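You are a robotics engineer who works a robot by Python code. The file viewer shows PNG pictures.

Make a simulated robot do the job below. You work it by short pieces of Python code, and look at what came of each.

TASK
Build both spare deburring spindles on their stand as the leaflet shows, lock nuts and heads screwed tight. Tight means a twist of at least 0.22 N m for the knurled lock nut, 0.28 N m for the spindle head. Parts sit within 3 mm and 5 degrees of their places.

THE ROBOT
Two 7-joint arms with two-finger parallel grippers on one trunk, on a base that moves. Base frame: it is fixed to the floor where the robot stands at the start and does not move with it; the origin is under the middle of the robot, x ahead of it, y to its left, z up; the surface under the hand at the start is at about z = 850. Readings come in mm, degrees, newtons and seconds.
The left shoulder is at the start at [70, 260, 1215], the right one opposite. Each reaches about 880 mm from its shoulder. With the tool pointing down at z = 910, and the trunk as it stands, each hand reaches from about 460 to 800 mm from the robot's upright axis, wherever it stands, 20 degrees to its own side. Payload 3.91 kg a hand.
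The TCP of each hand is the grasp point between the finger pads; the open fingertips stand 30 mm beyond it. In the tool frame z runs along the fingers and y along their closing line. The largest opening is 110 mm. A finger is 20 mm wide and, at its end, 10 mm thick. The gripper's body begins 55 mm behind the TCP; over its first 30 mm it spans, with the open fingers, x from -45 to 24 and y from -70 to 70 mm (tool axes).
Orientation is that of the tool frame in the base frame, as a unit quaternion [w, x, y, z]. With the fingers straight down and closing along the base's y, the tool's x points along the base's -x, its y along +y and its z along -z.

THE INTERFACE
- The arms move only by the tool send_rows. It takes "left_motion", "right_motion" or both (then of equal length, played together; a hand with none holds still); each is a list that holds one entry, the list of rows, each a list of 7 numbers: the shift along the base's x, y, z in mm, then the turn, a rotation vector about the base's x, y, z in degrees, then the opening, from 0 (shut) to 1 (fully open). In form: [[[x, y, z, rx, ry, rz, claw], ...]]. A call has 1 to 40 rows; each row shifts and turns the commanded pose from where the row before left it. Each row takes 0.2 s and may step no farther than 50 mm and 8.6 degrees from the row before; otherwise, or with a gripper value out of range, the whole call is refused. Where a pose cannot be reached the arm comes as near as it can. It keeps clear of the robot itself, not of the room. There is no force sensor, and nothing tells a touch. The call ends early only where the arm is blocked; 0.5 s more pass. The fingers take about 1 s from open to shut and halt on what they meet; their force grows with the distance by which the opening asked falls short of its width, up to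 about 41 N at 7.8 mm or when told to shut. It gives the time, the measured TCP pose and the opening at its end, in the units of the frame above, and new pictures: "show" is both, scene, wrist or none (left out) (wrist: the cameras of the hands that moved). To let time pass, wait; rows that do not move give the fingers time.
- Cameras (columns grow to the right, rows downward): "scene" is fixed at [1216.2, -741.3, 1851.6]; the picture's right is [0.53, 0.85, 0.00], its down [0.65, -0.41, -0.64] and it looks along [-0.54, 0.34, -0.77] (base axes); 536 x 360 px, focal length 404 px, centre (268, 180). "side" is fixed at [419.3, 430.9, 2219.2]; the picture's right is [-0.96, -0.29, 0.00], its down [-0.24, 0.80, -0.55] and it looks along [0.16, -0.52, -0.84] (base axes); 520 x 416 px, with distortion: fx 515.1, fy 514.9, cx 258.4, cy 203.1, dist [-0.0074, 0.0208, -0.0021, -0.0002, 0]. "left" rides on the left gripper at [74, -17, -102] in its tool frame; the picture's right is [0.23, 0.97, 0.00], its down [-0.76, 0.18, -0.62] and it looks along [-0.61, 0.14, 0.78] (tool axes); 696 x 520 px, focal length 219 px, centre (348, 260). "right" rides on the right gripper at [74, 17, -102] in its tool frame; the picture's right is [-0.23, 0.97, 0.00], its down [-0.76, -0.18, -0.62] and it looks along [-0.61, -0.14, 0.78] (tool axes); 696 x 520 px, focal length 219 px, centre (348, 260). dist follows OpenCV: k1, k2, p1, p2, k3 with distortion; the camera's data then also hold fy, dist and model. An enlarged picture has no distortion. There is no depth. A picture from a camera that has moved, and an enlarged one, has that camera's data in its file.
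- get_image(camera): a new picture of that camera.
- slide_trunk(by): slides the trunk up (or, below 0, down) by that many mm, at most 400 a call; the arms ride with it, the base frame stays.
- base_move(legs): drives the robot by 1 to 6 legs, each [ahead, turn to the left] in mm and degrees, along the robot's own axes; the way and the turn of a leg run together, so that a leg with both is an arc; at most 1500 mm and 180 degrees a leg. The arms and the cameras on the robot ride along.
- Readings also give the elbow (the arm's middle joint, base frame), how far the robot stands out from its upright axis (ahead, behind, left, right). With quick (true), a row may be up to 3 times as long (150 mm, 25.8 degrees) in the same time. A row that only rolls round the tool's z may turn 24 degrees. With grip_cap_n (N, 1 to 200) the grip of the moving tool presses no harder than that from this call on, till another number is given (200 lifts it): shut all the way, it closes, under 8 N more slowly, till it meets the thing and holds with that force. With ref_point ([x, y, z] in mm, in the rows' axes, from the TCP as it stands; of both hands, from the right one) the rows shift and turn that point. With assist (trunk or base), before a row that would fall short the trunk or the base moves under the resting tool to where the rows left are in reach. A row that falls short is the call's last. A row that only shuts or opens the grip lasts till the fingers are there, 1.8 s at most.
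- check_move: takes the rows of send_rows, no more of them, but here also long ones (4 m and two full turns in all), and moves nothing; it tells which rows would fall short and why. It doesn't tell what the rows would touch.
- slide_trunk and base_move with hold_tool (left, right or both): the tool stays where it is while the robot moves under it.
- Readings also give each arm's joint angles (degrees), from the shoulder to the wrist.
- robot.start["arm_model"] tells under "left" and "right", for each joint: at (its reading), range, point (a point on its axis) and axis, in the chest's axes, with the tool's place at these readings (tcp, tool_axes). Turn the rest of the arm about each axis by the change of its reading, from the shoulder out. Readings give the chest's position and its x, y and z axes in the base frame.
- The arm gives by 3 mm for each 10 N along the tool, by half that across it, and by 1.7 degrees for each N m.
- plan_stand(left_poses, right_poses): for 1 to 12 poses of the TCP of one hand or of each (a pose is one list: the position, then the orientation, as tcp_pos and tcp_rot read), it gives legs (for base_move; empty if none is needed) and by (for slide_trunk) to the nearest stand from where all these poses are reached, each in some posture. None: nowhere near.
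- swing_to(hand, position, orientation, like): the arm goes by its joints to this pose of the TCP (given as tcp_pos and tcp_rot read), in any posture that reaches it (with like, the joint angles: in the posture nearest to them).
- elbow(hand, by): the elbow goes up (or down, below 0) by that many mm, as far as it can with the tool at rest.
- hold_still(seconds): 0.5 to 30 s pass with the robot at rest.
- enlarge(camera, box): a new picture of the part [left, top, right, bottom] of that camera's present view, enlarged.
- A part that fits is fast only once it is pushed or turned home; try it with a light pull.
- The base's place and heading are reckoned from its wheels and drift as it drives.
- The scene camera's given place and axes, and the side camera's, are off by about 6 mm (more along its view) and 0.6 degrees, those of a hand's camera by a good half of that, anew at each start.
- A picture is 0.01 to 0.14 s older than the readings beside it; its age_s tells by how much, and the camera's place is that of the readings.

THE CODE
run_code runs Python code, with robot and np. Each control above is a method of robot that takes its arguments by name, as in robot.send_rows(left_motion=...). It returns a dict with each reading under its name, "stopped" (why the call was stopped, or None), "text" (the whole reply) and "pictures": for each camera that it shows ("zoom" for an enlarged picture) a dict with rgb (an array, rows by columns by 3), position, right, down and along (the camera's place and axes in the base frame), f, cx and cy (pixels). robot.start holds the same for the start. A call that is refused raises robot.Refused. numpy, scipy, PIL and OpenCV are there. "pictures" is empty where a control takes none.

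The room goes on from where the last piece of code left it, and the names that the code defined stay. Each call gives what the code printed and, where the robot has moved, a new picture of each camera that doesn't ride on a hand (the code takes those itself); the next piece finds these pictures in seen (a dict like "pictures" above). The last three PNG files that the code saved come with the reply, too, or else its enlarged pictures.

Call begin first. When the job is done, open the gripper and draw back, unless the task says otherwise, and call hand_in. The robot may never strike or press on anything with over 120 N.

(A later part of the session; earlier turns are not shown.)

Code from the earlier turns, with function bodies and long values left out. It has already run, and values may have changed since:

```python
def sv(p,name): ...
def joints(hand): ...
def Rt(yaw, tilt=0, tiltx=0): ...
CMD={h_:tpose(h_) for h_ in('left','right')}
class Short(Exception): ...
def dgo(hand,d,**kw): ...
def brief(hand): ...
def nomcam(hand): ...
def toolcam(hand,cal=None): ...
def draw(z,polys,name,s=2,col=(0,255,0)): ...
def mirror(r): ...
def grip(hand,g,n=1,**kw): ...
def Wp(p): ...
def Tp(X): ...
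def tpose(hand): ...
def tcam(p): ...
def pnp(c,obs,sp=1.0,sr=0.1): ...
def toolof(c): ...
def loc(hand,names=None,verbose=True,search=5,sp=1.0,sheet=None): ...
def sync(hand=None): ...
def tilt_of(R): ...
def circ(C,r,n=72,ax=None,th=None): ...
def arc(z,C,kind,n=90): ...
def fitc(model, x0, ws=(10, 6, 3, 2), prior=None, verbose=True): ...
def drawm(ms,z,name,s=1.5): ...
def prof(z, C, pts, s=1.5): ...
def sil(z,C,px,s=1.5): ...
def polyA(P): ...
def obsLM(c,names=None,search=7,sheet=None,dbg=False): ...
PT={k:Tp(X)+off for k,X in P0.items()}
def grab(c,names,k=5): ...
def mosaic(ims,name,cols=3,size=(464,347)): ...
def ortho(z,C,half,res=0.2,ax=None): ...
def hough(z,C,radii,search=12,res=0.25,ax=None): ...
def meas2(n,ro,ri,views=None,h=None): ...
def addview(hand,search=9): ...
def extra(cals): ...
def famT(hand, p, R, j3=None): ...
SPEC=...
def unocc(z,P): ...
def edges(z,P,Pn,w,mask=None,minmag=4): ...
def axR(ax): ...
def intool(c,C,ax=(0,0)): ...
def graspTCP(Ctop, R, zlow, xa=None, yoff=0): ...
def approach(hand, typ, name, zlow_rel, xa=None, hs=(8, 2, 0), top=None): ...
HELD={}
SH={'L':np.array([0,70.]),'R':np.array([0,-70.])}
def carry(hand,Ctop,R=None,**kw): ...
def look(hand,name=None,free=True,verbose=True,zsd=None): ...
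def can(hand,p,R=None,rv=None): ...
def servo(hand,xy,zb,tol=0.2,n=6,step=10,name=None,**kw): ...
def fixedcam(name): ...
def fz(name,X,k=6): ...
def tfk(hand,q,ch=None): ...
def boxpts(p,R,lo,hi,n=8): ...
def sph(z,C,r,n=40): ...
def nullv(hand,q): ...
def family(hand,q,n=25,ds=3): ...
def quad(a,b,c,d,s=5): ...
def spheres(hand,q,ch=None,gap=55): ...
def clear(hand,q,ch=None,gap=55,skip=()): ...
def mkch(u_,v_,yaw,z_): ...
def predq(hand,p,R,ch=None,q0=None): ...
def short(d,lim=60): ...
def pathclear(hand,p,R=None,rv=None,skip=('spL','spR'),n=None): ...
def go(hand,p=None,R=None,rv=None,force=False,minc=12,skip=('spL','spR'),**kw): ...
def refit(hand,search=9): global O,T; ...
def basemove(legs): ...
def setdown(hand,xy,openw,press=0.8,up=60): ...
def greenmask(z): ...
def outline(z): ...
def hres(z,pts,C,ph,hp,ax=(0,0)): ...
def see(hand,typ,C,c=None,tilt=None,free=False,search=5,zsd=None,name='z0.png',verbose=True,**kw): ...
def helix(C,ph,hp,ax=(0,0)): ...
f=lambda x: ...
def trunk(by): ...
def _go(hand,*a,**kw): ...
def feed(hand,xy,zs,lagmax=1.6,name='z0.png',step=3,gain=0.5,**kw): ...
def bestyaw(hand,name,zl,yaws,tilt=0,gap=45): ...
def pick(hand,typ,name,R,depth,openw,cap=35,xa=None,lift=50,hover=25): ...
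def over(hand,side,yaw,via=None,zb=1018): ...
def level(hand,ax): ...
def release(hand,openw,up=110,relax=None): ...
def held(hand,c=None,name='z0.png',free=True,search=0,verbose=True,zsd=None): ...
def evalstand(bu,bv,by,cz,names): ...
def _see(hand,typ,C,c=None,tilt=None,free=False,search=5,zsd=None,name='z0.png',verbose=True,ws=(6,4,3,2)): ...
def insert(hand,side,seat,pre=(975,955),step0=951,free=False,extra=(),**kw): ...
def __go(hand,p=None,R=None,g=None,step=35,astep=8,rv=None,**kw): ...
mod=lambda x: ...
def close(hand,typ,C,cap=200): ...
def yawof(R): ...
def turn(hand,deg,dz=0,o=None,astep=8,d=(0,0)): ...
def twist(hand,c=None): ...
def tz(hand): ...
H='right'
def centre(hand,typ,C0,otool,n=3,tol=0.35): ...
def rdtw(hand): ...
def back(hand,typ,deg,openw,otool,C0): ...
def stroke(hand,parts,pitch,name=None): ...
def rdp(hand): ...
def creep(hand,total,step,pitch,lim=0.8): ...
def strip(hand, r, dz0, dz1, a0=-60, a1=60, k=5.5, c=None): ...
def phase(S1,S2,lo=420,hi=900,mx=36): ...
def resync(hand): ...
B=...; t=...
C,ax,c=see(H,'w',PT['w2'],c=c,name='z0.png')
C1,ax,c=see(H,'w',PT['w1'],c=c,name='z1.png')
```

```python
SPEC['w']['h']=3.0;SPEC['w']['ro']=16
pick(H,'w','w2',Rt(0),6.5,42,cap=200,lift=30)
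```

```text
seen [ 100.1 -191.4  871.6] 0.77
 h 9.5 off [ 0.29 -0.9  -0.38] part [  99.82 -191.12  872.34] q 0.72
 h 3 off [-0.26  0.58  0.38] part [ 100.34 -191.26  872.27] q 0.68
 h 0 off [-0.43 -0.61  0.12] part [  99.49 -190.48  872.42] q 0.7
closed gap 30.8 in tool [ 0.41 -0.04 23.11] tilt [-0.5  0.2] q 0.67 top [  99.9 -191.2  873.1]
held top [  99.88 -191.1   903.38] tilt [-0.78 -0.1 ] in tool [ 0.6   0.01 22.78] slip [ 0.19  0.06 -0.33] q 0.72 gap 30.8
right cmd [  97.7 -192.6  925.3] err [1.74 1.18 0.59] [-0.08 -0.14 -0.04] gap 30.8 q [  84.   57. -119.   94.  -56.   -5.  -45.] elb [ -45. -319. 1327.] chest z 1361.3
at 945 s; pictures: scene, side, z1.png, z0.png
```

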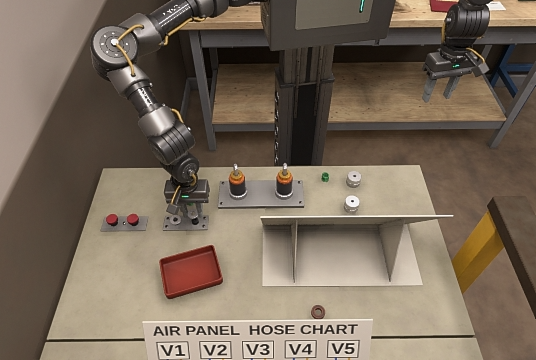

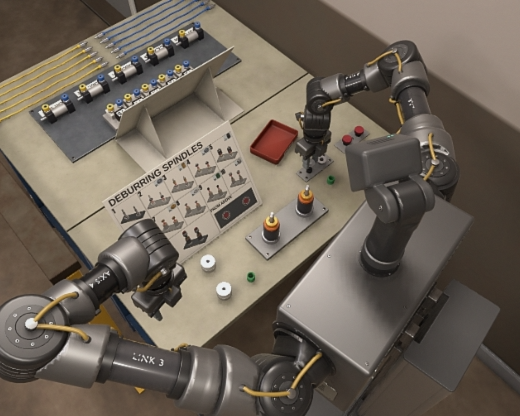

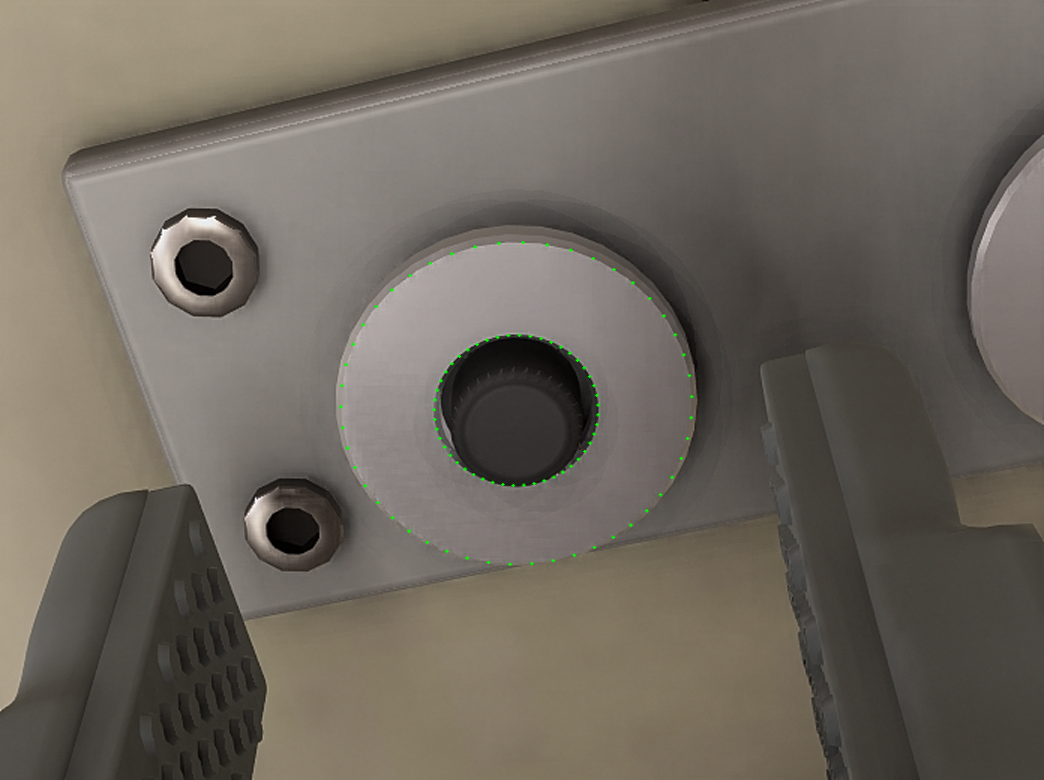

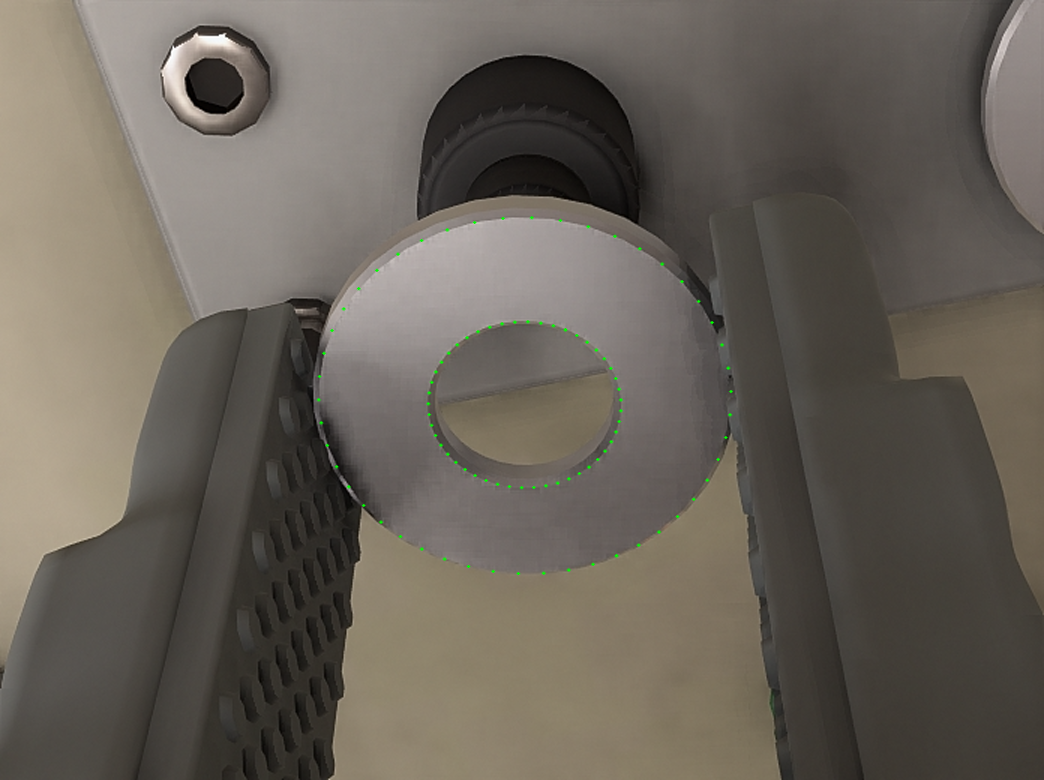

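```python
over(H,'L',0,via=(60,-70))
B,ax=servo(H,SH['L'],1002,n=4,name='z0.png')
B,ax=servo(H,SH['L'],988.5,n=5,tol=0.25,name='z1.png')
ok=feed(H,SH['L'],[986.5,985,983.5,982,980,976],free=False,name='z2.png');print(ok)
```

```text
right cmd [  -0.6   70.  1043.8] err [2.43 1.77 0.28] [-0.08 -0.14 -0.04] gap 30.8 q [  98.   26. -114.  126.  -70.   -6.   17.] elb [  47. -143. 1394.] chest z 1361.0
 bottom [   0.28   69.13 1001.58] tilt [-0.5  0.2] tool [ 0.37 -0.06 23.22] q 0.8 lm s1s2s4 cmd-true [-1.83  0.1  -0.52] gap 30.8
 bottom [   0.34   69.37 1001.68] tilt [-0.5  0.2] tool [ 0.35 -0.06 23.25] q 0.82 lm s1s2s4 cmd-true [-2.05  0.35 -0.44] gap 30.8
 bottom [   0.41   69.54 1001.62] tilt [-0.6  0.2] tool [ 0.36 -0.06 23.24] q 0.84 lm s1s2s4 cmd-true [-2.3   0.53 -0.2 ] gap 30.8
 bottom [  -0.31   70.58 1002.32] tilt [-0.5  0.3] tool [ 0.37 -0.06 23.23] q 0.81 lm s1s2s4 cmd-true [-1.84 -0.25 -0.7 ] gap 30.8
 bottom [ -0.24  69.89 989.12] tilt [-0.4 -0.5] tool [ 0.5  -0.03 23.04] q 0.7 lm s1s2s4 cmd-true [-1.53  0.09 -1.14] gap 30.8
 bottom [  0.04  69.75 988.71] tilt [-0.4 -0.5] tool [ 0.47 -0.03 23.08] q 0.73 lm s1s2s4 cmd-true [-1.7   0.32 -1.08] gap 30.8
 bottom [  0.08  69.87 988.71] tilt [-0.5 -0.5] tool [ 0.48 -0.03 23.07] q 0.71 lm s1s2s4 cmd-true [-1.75  0.31 -1.17] gap 30.8
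 bottom [  0.44  69.82 986.13] tilt [-0.4 -0.4] tool [ 0.46 -0.04 23.11] q 0.66 lm s1s2s4 cmd-true [-2.21  0.47 -0.87] gap 30.8
 bottom [  0.01  70.24 984.4 ] tilt [-0.5 -0.4] tool [ 0.48 -0.04 23.08] q 0.63 lm s1s2s4 cmd-true [-2.    0.11 -0.62] gap 30.8
 bottom [ -0.14  70.01 983.28] tilt [-0.4 -0.4] tool [ 0.43 -0.04 23.14] q 0.61 lm s1s2s4 cmd-true [-1.89  0.26 -1.05] gap 30.8
 bottom [  0.19  70.19 982.02] tilt [-0.5 -0.4] tool [ 0.46 -0.04 23.1 ] q 0.64 lm s1s2s4 cmd-true [-2.13  0.06 -1.25] gap 30.8
 bottom [  0.32  70.4  980.28] tilt [-0.5 -0.4] tool [ 0.46 -0.04 23.1 ] q 0.62 lm s1s2s4 cmd-true [-2.36 -0.26 -1.51] gap 30.8
 bottom [  0.04  70.5  975.31] tilt [-0.5 -0.3] tool [ 0.44 -0.05 23.15] q 0.49 lm s1s2s4 cmd-true [-2.3  -0.56 -0.6 ] gap 30.8
True
at 958 s; pictures: scene, side, z0.png, z1.png, z2.png
```

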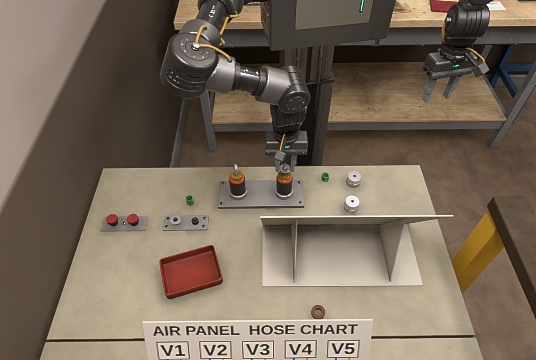

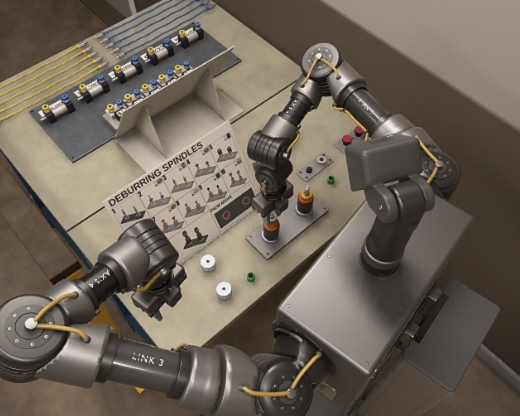

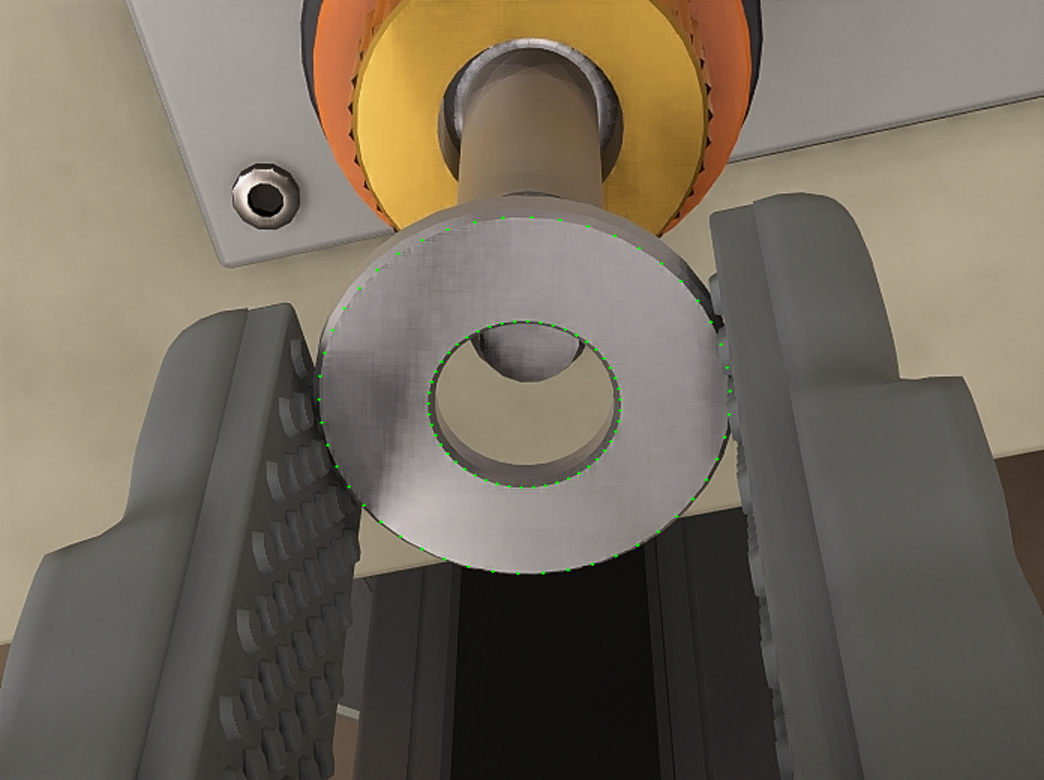

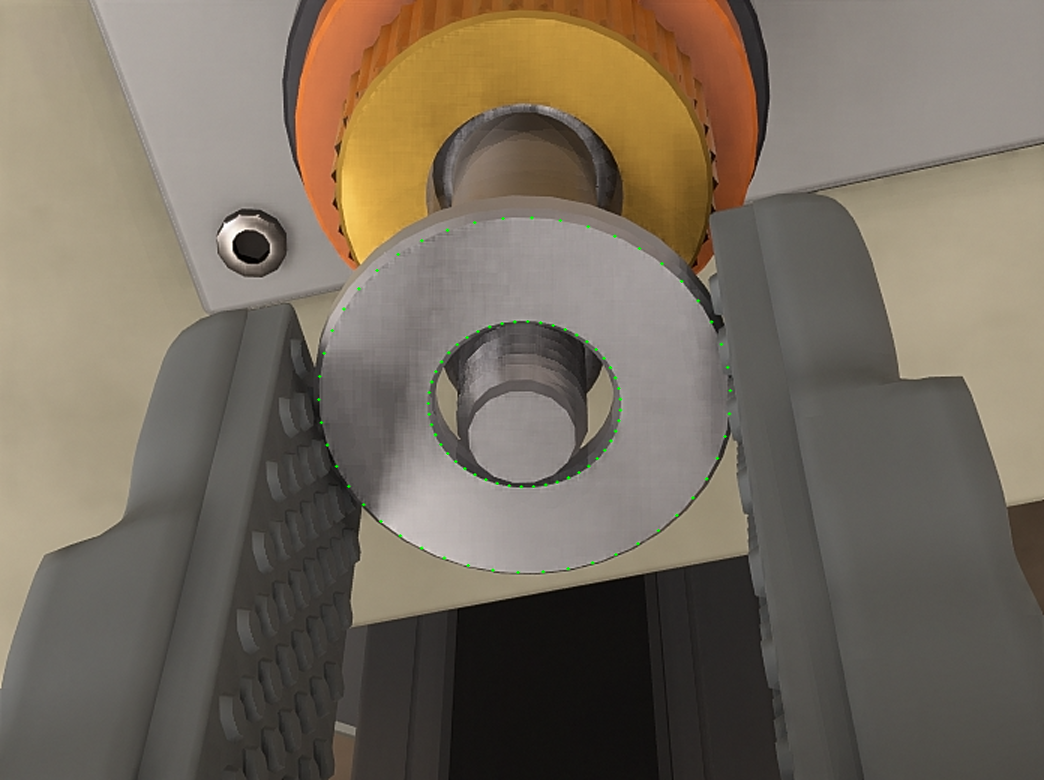

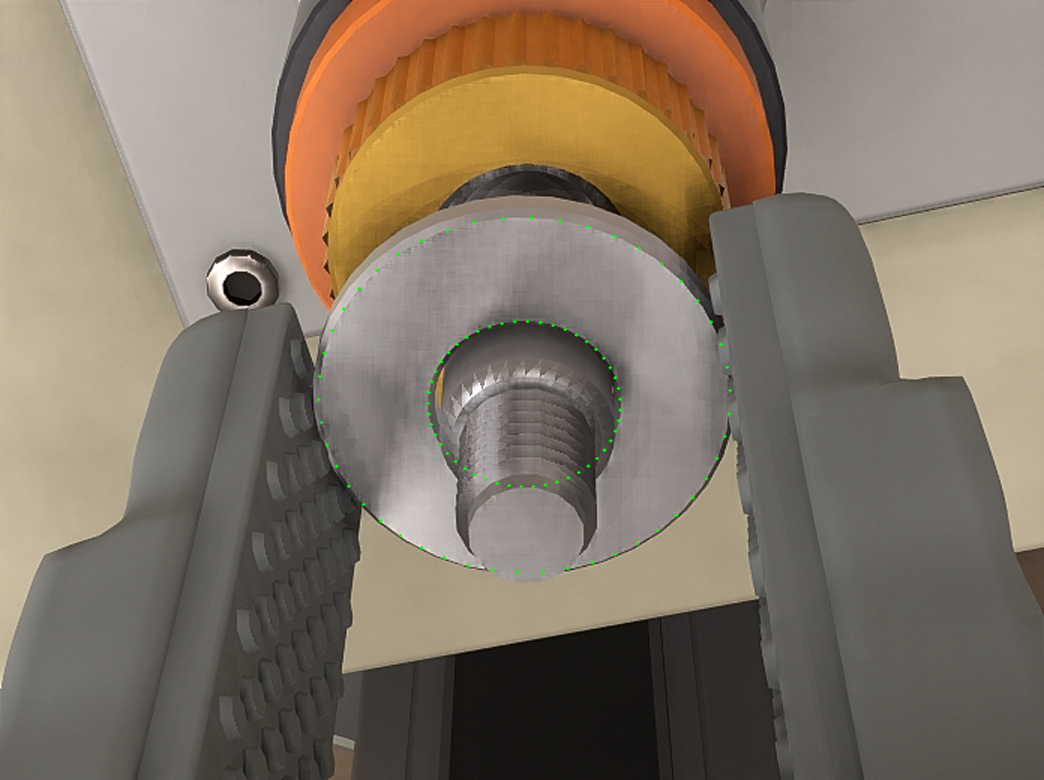

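```python
def washer_down(side):
    ok=feed(H,SH[side],[970,965,962,960.3,959.5],free=False,name=None);print(ok)
    if not ok:raise Short()
    grip(H,44/110);HELD.pop(H);dgo(H,[0,0,12],step=6);c=loc(H,verbose=False)
    C,ax,c=see(H,'w',np.array([*SH[side],958.]),c=c,name='z2.png',free=True);print('washer',side,C,ax)
    dgo(H,[0,0,65],step=20);resync(H)
washer_down('L')
```

```text
bottom [ -0.11  70.34 970.17] tilt [-0.5 -0.3] tool [ 0.45 -0.04 23.14] q 0.57 lm s1s2 cmd-true [-2.14 -0.65 -0.76] gap 30.8
 bottom [  0.32  70.3  965.39] tilt [-0.5 -0.4] tool [ 0.45 -0.04 23.15] q 0.49 lm s1s2 cmd-true [-2.48 -0.76 -0.98] gap 30.8
 bottom [ -0.17  70.08 962.49] tilt [-0.4 -0.4] tool [ 0.45 -0.04 23.15] q 0.52 lm s1s2 cmd-true [-2.16 -0.68 -1.09] gap 30.8
 bottom [ -0.02  69.51 960.73] tilt [-0.4 -0.4] tool [ 0.45 -0.03 23.14] q 0.53 lm s1s2 cmd-true [-2.19 -0.13 -1.01] gap 30.8
 bottom [ -0.01  69.56 960.67] tilt [-0.4 -0.4] tool [ 0.43 -0.04 23.16] q 0.56 lm s1s2 cmd-true [-2.2   0.07 -1.78] gap 30.8
True
fit [ -0.44  70.13 958.14  -0.06  -0.09] inl 0.59 med 0.15
washer L [ -0.44  70.13 958.14] [-0.06 -0.09]
resync [-2.27 -0.62 -0.81]
at 964 s; pictures: scene, side, z2.png
```

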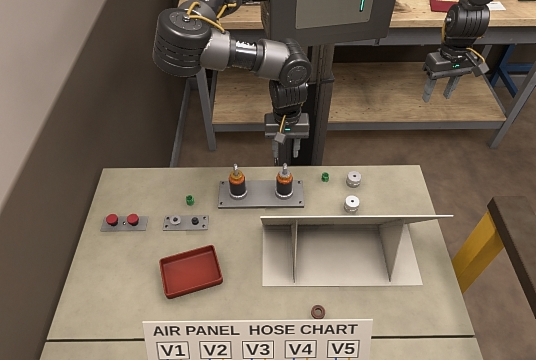

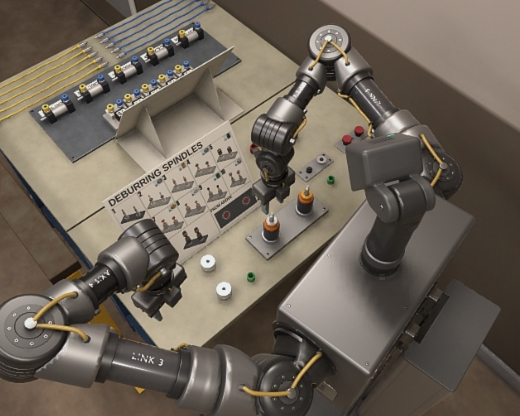

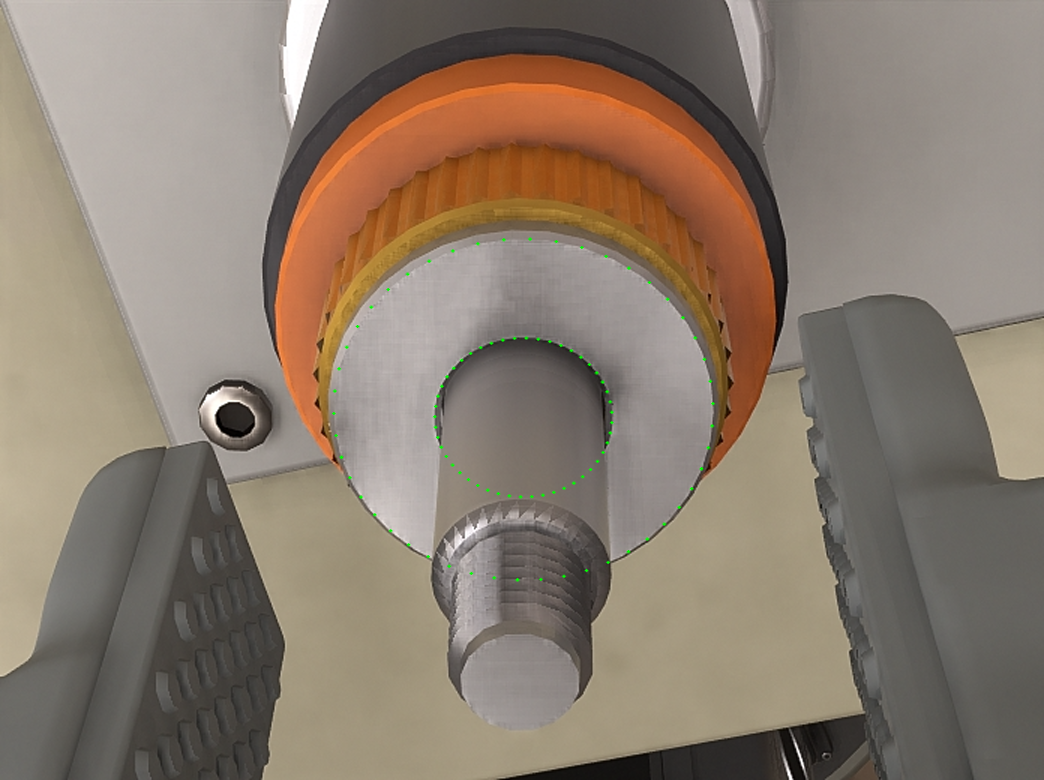

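```python
go(H,[60,-150,1060],Rt(0),step=25);go(H,[100,-248,980],Rt(0),step=25);brief(H)
pick(H,'w','w1',Rt(0),6.2,42,cap=200,lift=30)
```

```text
right cmd [ 100. -248.  980.] err [1.41 1.06 1.27] [-0.08 -0.14  0.11] gap 43.5 q [  96.   64. -123.   94.  -61.    0.  -51.] elb [ -75. -353. 1359.] chest z 1356.1
seen [ 100.1 -247.   872. ] 0.76
 h 9.2 off [-1.45  0.69 -0.38] part [  99.76 -246.57  872.62] q 0.61
 h 3 off [ 0.37 -0.33 -0.46] part [ 100.71 -247.18  870.87] q 0.62
 h 0 off [ 0.23 -0.07  0.03] part [ 100.85 -246.73  872.5 ] q 0.62
closed gap 30.7 in tool [-0.58 -0.06 23.76] tilt [-0.1  0.4] q 0.67 top [ 100.7 -247.7  872.9]
held top [  99.4  -247.14  902.54] tilt [-0.19  0.12] in tool [-0.54 -0.04 23.72] slip [ 0.04  0.02 -0.04] q 0.73 gap 30.7
right cmd [ 100.  -247.4  926.3] err [-0.01 -0.48  1.03] [-0.11 -0.03 -0.04] gap 30.7 q [  85.   61. -121.   88.  -54.   -2.  -53.] elb [ -64. -339. 1328.] chest z 1364.0
at 977 s; pictures: scene, side, z1.png, z0.png
```

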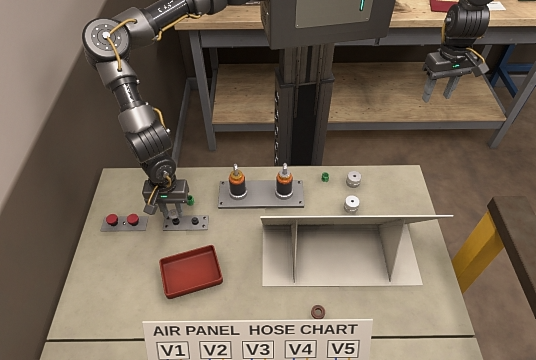

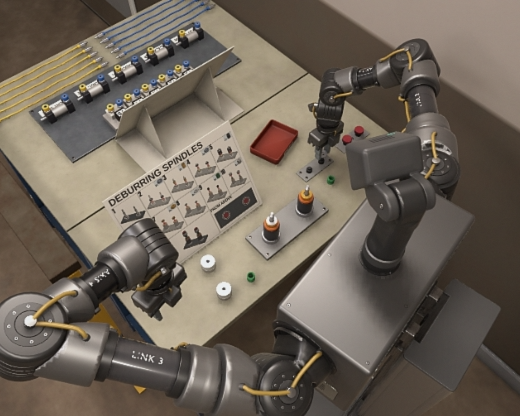

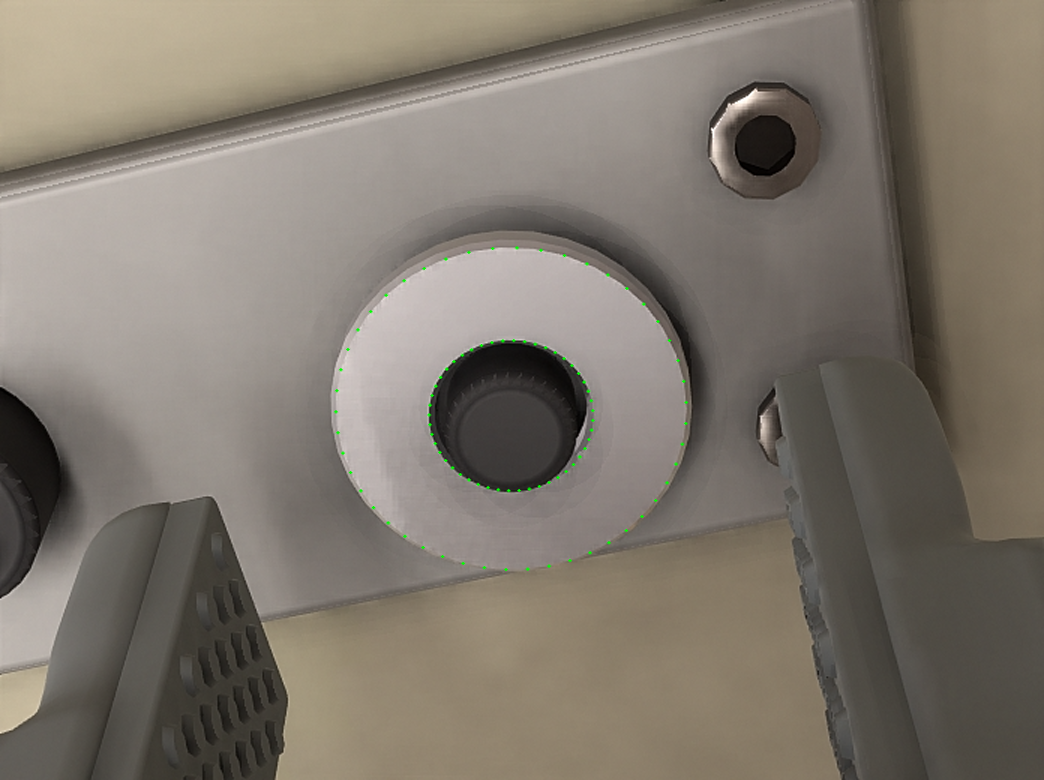

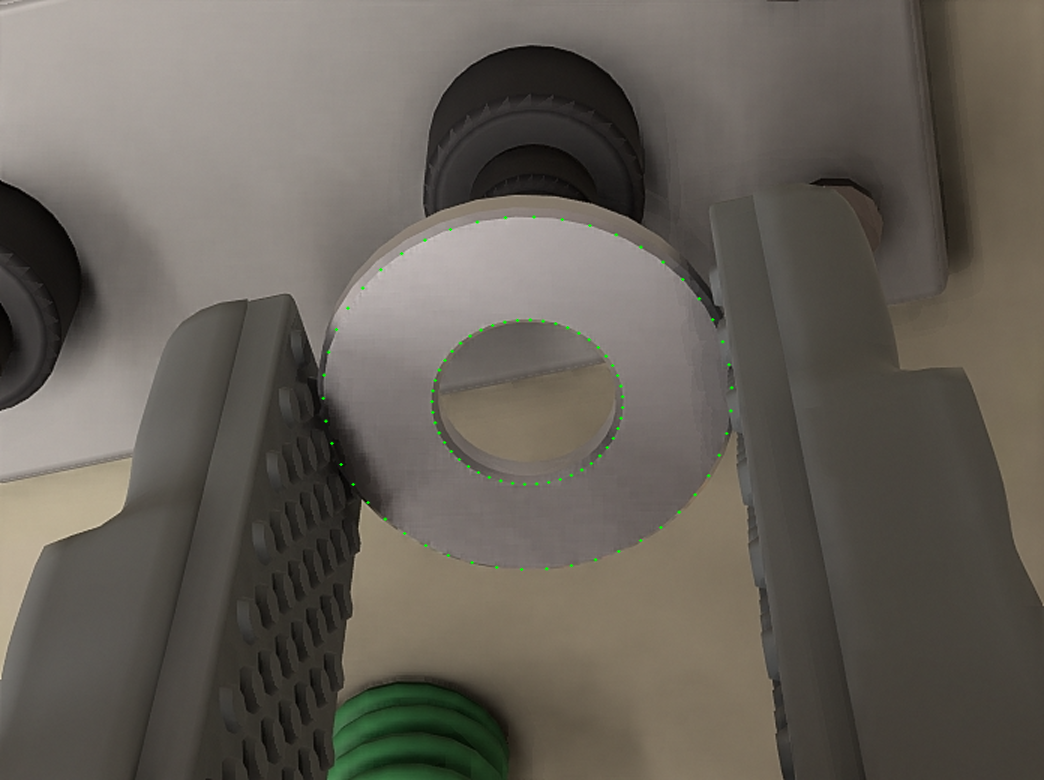

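```python
over(H,'R',0)
B,ax=servo(H,SH['R'],1002,n=3,name=None)
B,ax=servo(H,SH['R'],988.5,n=5,tol=0.25,name='z0.png')
ok=feed(H,SH['R'],[986.5,985,983.5,982,980,976],free=False,name='z1.png');print(ok)
if ok:washer_down('R')
```

```text
right cmd [   0.5  -70.  1044.7] err [-0.67  0.79 -0.65] [-0.11 -0.03 -0.04] gap 30.7 q [  99.   51. -116.  132.  -72.   -8.   -3.] elb [ -19. -292. 1388.] chest z 1358.0
 bottom [   0.35  -70.82 1001.83] tilt [-0.6  0.2] tool [-0.5  -0.03 23.66] q 0.71 lm s1s2s3w1 cmd-true [-0.4   1.2   0.33] gap 30.7
 bottom [   0.31  -69.42 1001.52] tilt [-0.6  0.3] tool [-0.53 -0.04 23.72] q 0.77 lm s1s2s3w1 cmd-true [-0.57  0.25  0.67] gap 30.7
 bottom [   0.52  -69.75 1002.08] tilt [-0.5  0.3] tool [-0.56 -0.05 23.77] q 0.73 lm s1s2s3w1 cmd-true [-1.    0.28  0.3 ] gap 30.7
 bottom [  0.35 -70.43 989.21] tilt [-1.5 -0.1] tool [-0.19  0.06 23.1 ] q 0.6 lm s1s2s3w1 cmd-true [-0.74  0.67  0.22] gap 30.7
 bottom [  0.18 -70.5  989.12] tilt [-1.3 -0.1] tool [-0.24  0.04 23.21] q 0.62 lm s1s2s3w1 cmd-true [-0.81  0.99 -0.16] gap 30.7
 bottom [  0.35 -69.74 989.21] tilt [-1.5 -0.3] tool [-0.1   0.08 22.95] q 0.59 lm s1s2s3w1 cmd-true [-0.93  0.45 -0.29] gap 30.7
 bottom [ -0.16 -69.67 987.92] tilt [-1.4 -0.3] tool [-0.11  0.08 22.97] q 0.61 lm s1s2s3w1 cmd-true [-0.61  0.25  0.62] gap 30.7
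 bottom [ -0.15 -69.6  988.59] tilt [-1.3 -0.3] tool [-0.15  0.07 23.05] q 0.62 lm s1s2s3w1 cmd-true [-0.58  0.01  0.16] gap 30.7
 bottom [  0.08 -70.48 986.47] tilt [-1.3 -0.3] tool [-0.16  0.06 23.07] q 0.59 lm s1s2s3w1 cmd-true [-0.76  0.72  0.09] gap 30.7
 bottom [  0.26 -69.74 985.18] tilt [-1.3 -0.3] tool [-0.16  0.06 23.07] q 0.57 lm s1s2s3w1 cmd-true [-1.    0.22 -0.13] gap 30.7
 bottom [ -0.51 -69.67 983.79] tilt [-1.3 -0.3] tool [-0.18  0.06 23.08] q 0.6 lm s1s2s3w1 cmd-true [-0.37  0.03 -0.25] gap 30.7
 bottom [  0.28 -70.13 982.  ] tilt [-1.3 -0.3] tool [-0.11  0.09 22.96] q 0.58 lm s1s2s3w1 cmd-true [-0.86  0.28  0.16] gap 30.7
 bottom [  0.26 -70.37 979.84] tilt [-1.3 -0.3] tool [-0.15  0.09 23.01] q 0.63 lm s1s2s3w1 cmd-true [-1.02  0.59  0.27] gap 30.7
 bottom [  0.16 -70.22 976.28] tilt [-1.3 -0.4] tool [-0.12  0.09 22.97] q 0.52 lm s1s2s3w1 cmd-true [-0.97  0.63 -0.13] gap 30.7
True
 bottom [  0.13 -70.16 970.02] tilt [-1.3 -0.6] tool [-0.13  0.09 22.99] q 0.52 lm s1s2s3w1 cmd-true [-0.94  0.68 -0.18] gap 30.7
 bottom [  0.16 -70.21 964.99] tilt [-1.4 -0.6] tool [-0.11  0.09 22.96] q 0.51 lm s1s2s3w1 cmd-true [-1.02  0.8  -0.12] gap 30.7
 bottom [  0.13 -70.23 962.43] tilt [-1.3 -0.6] tool [-0.12  0.09 22.97] q 0.48 lm s1s2s3w1 cmd-true [-1.08  0.93 -0.57] gap 30.7
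 bottom [  0.12 -70.2  960.67] tilt [-1.4 -0.6] tool [-0.12  0.09 22.97] q 0.49 lm s1s2s3w1 cmd-true [-1.12  1.01 -0.51] gap 30.7
 bottom [  0.07 -70.19 959.72] tilt [-1.4 -0.6] tool [-0.15  0.08 23.02] q 0.48 lm s1s2s3w1 cmd-true [-1.16  1.11 -0.41] gap 30.7
True
fit [  0.1  -70.06 958.4   -0.34   0.03] inl 0.51 med 0.2
washer R [  0.1  -70.06 958.4 ] [-0.34  0.03]
resync [-0.37 -0.15 -0.31]
at 997 s; pictures: scene, side, z0.png, z1.png, z2.png
```

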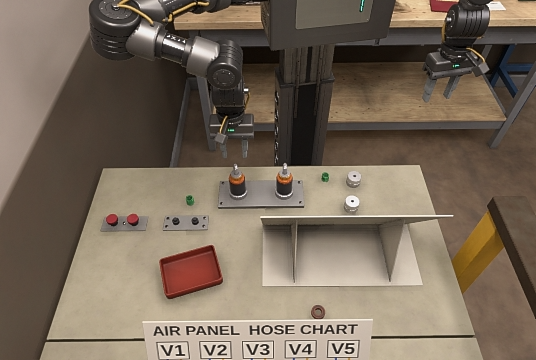

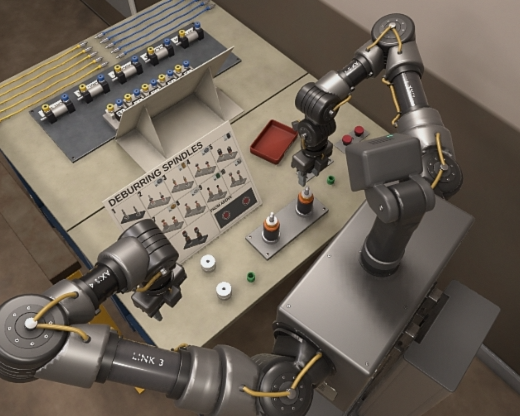

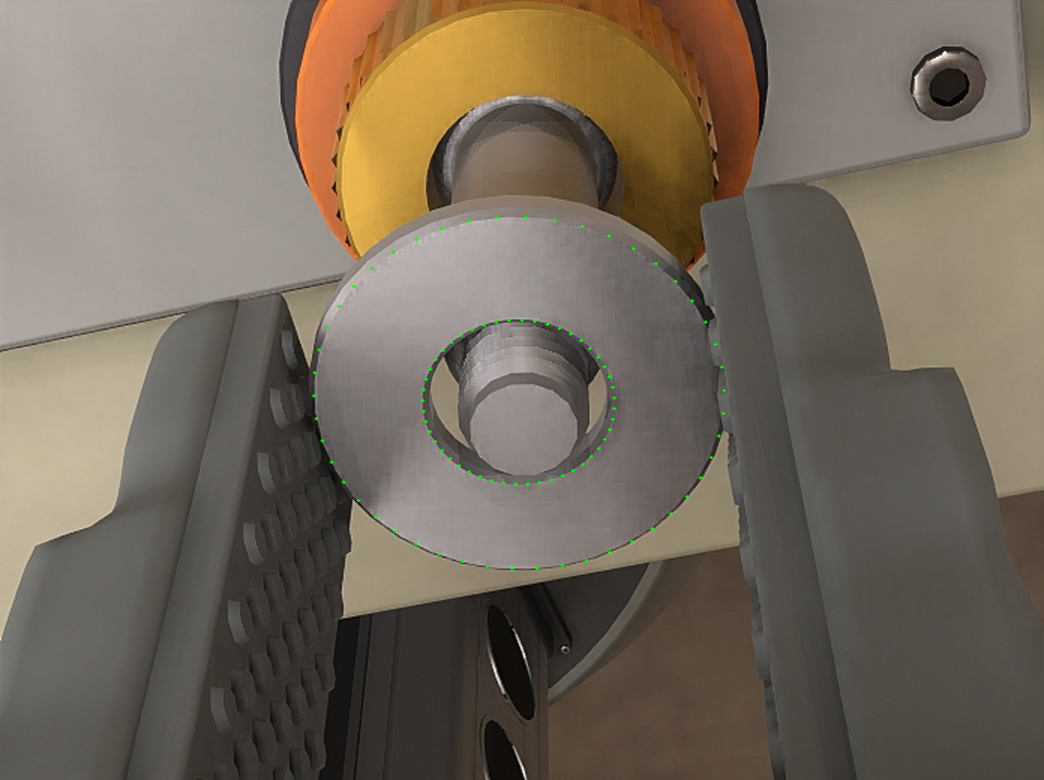

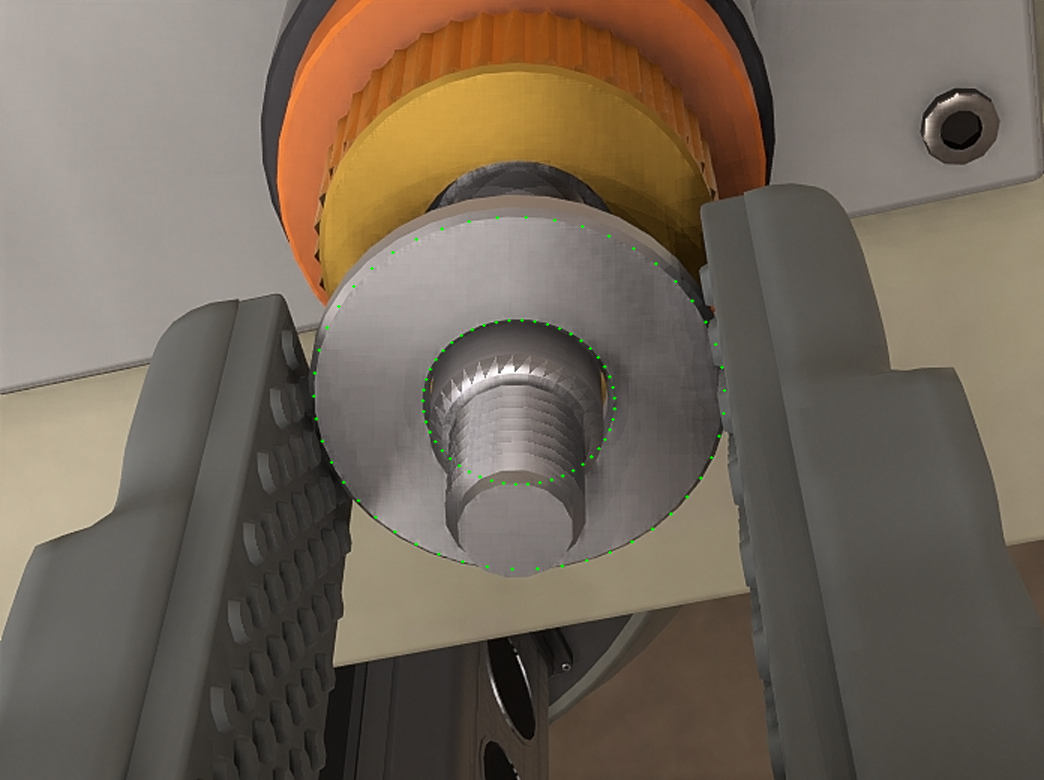

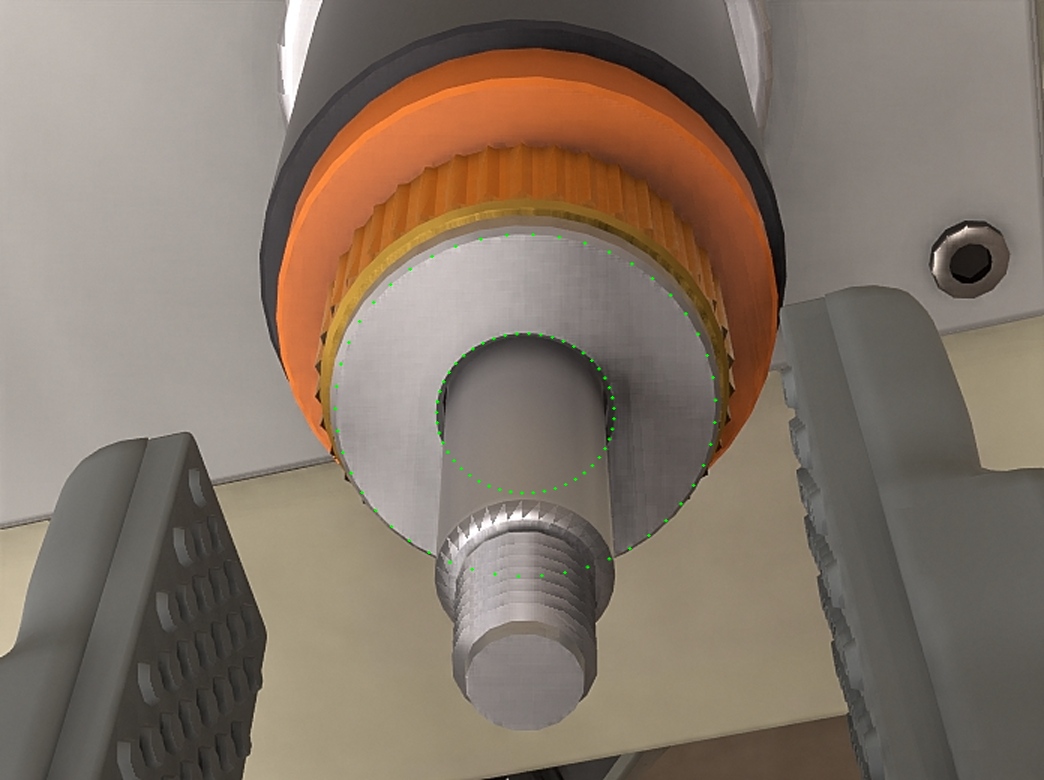

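```python
go(H,[26.6,-216,1050],Rt(0),step=25);brief(H)
pick(H,'spr','spr1',Rt(0),19,42,cap=200,lift=40)
```

```text
right cmd [  26.6 -216.  1050. ] err [0.36 1.05 0.17] [ 0.09 -0.33 -0.15] gap 43.5 q [ 104.   73. -119.  119.  -74.   -4.  -36.] elb [-124. -382. 1383.] chest z 1363.1
seen [  24.9 -214.4  878. ] 0.99
 h 22 off [0.19 0.3  0.64] part [  25.97 -215.39  874.76] q 1.0
 h 4 off [ 0.12 -0.01  0.75] part [  24.43 -214.95  875.46] q 1.0
 h 0 off [-0.55 -0.13 -0.2 ] part [  24.29 -215.03  875.29] q 1.0
closed gap 22.2 in tool [ 0.28 -0.08 10.41] tilt [0. 0.] q 0.99 top [  25.8 -214.9  877.1]
held top [  24.39 -215.16  915.88] tilt [0.07 0.02] in tool [ 0.16 -0.06 10.57] slip [-0.12  0.02  0.16] q 1.0 gap 22.2
right cmd [  24.5 -215.5  926.5] err [-0.31  0.07  0.07] [ 0.09 -0.33 -0.04] gap 22.2 q [  86.   67. -123.  108.  -55.  -12.  -43.] elb [ -97. -363. 1330.] chest z 1359.5
at 1006 s; pictures: scene, side, z1.png, z0.png
```

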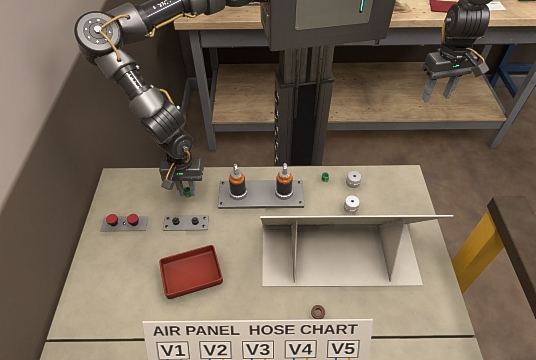

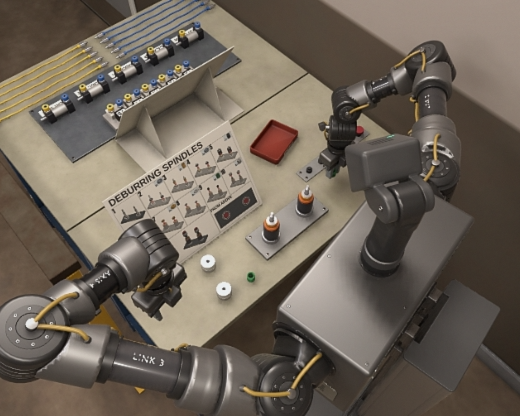

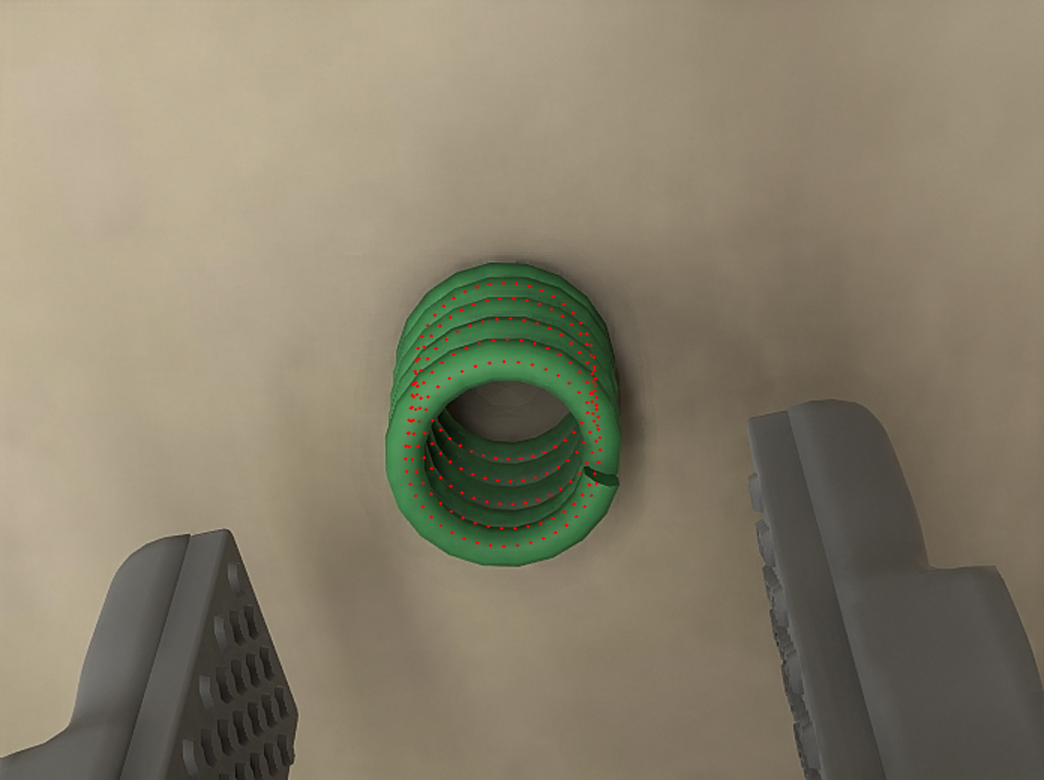

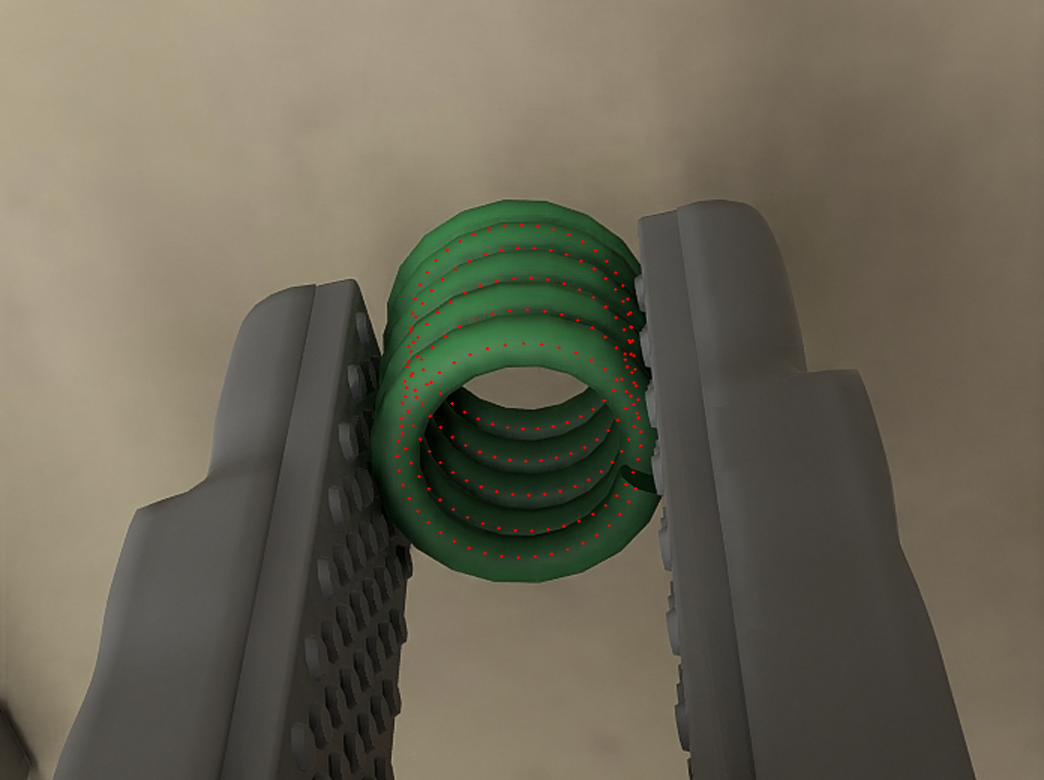

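```python
def spring_on(side):
    over(H,side,0)
    B,ax=servo(H,SH[side],1002,n=3,name=None)
    B,ax=servo(H,SH[side],988.5,n=4,tol=0.3,name='z0.png')
    ok=feed(H,SH[side],[986,984,982,979,973,966,961.5,959.8,958.6,957.6,956.8],free=False,name='z1.png',lagmax=1.3);print(ok)
spring_on('R')
```

```text
right cmd [  -0.2  -70.1 1053.6] err [-0.45  0.63  0.89] [ 0.06 -0.22 -0.04] gap 22.2 q [ 101.   51. -116.  133.  -72.   -7.   -2.] elb [ -19. -291. 1395.] chest z 1360.2
 bottom [   0.01  -70.65 1001.98] tilt [0.1 0.1] tool [0.44 0.   9.98] q 1.0 lm s1s2s3w1 cmd-true [ 0.22  0.53 -0.32] gap 22.2
 bottom [   0.19  -70.45 1001.61] tilt [0.  0.1] tool [0.49 0.03 9.9 ] q 1.0 lm s1s2s3w1 cmd-true [0.08 0.64 0.14] gap 22.2
 bottom [  -0.58  -69.8  1002.21] tilt [0.  0.1] tool [0.48 0.04 9.92] q 1.0 lm s1s2s3w1 cmd-true [ 0.72  0.24 -0.29] gap 22.2
 bottom [  0.24 -69.9  988.45] tilt [0.1 0.1] tool [0.51 0.04 9.86] q 1.0 lm s1s2s3w1 cmd-true [ 0.27  0.22 -0.17] gap 22.2
 bottom [  0.39 -70.01 986.02] tilt [0.1 0.1] tool [0.53 0.06 9.82] q 1.0 lm s1s2s3w1 cmd-true [-0.01  0.27 -0.19] gap 22.2
 bottom [ -0.41 -70.04 983.65] tilt [0.1 0.1] tool [0.55 0.07 9.8 ] q 1.0 lm s1s2s3w1 cmd-true [0.61 0.3  0.2 ] gap 22.2
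 bottom [ -0.08 -69.98 981.78] tilt [0.  0.1] tool [0.48 0.05 9.92] q 1.0 lm s1s2s3w1 cmd-true [ 0.42  0.27 -0.05] gap 22.2
 bottom [  0.42 -70.03 978.63] tilt [0.1 0.1] tool [0.52 0.06 9.9 ] q 1.0 lm s1s2s3w1 cmd-true [0.01 0.31 0.12] gap 22.2
 bottom [ -0.75 -70.19 972.92] tilt [0.  0.1] tool [0.5  0.04 9.97] q 1.0 lm s1s2s3w1 cmd-true [ 0.94  0.48 -0.24] gap 22.2
 bottom [  0.08 -70.44 965.59] tilt [0. 0.] tool [ 0.36 -0.02 10.32] q 1.0 lm s1s2s3w1 cmd-true [ 0.38  0.9  -0.25] gap 22.2
 bottom [ -0.52 -69.38 961.66] tilt [0.  0.1] tool [ 0.43  0.01 10.16] q 1.0 lm s1s2s3w1 cmd-true [ 0.96  0.03 -0.67] gap 22.2
 bottom [ -0.54 -69.82 959.8 ] tilt [0.1 0.1] tool [ 0.39 -0.04 10.2 ] q 1.0 lm s1s2s3w1 cmd-true [ 1.19  0.23 -0.55] gap 22.2
 bottom [  0.71 -69.62 958.55] tilt [0.1 0.1] tool [ 0.37 -0.05 10.19] q 1.0 lm s1s2s3w1 cmd-true [ 0.22 -0.06 -0.5 ] gap 22.2
 bottom [  0.74 -69.55 958.5 ] tilt [0.1 0. ] tool [ 0.38 -0.05 10.23] q 1.0 lm s1s2s3w1 cmd-true [-0.13 -0.29 -1.48] gap 22.2
 bottom [  0.17 -69.93 958.52] tilt [0.1 0. ] tool [ 0.35 -0.06 10.24] q 0.99 lm s1s2s3w1 cmd-true [ 0.07 -0.14 -2.31] gap 22.2
LAG 1.72 tilt [0.1 0. ]
False
at 1019 s; pictures: scene, side, z0.png, z1.png
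```

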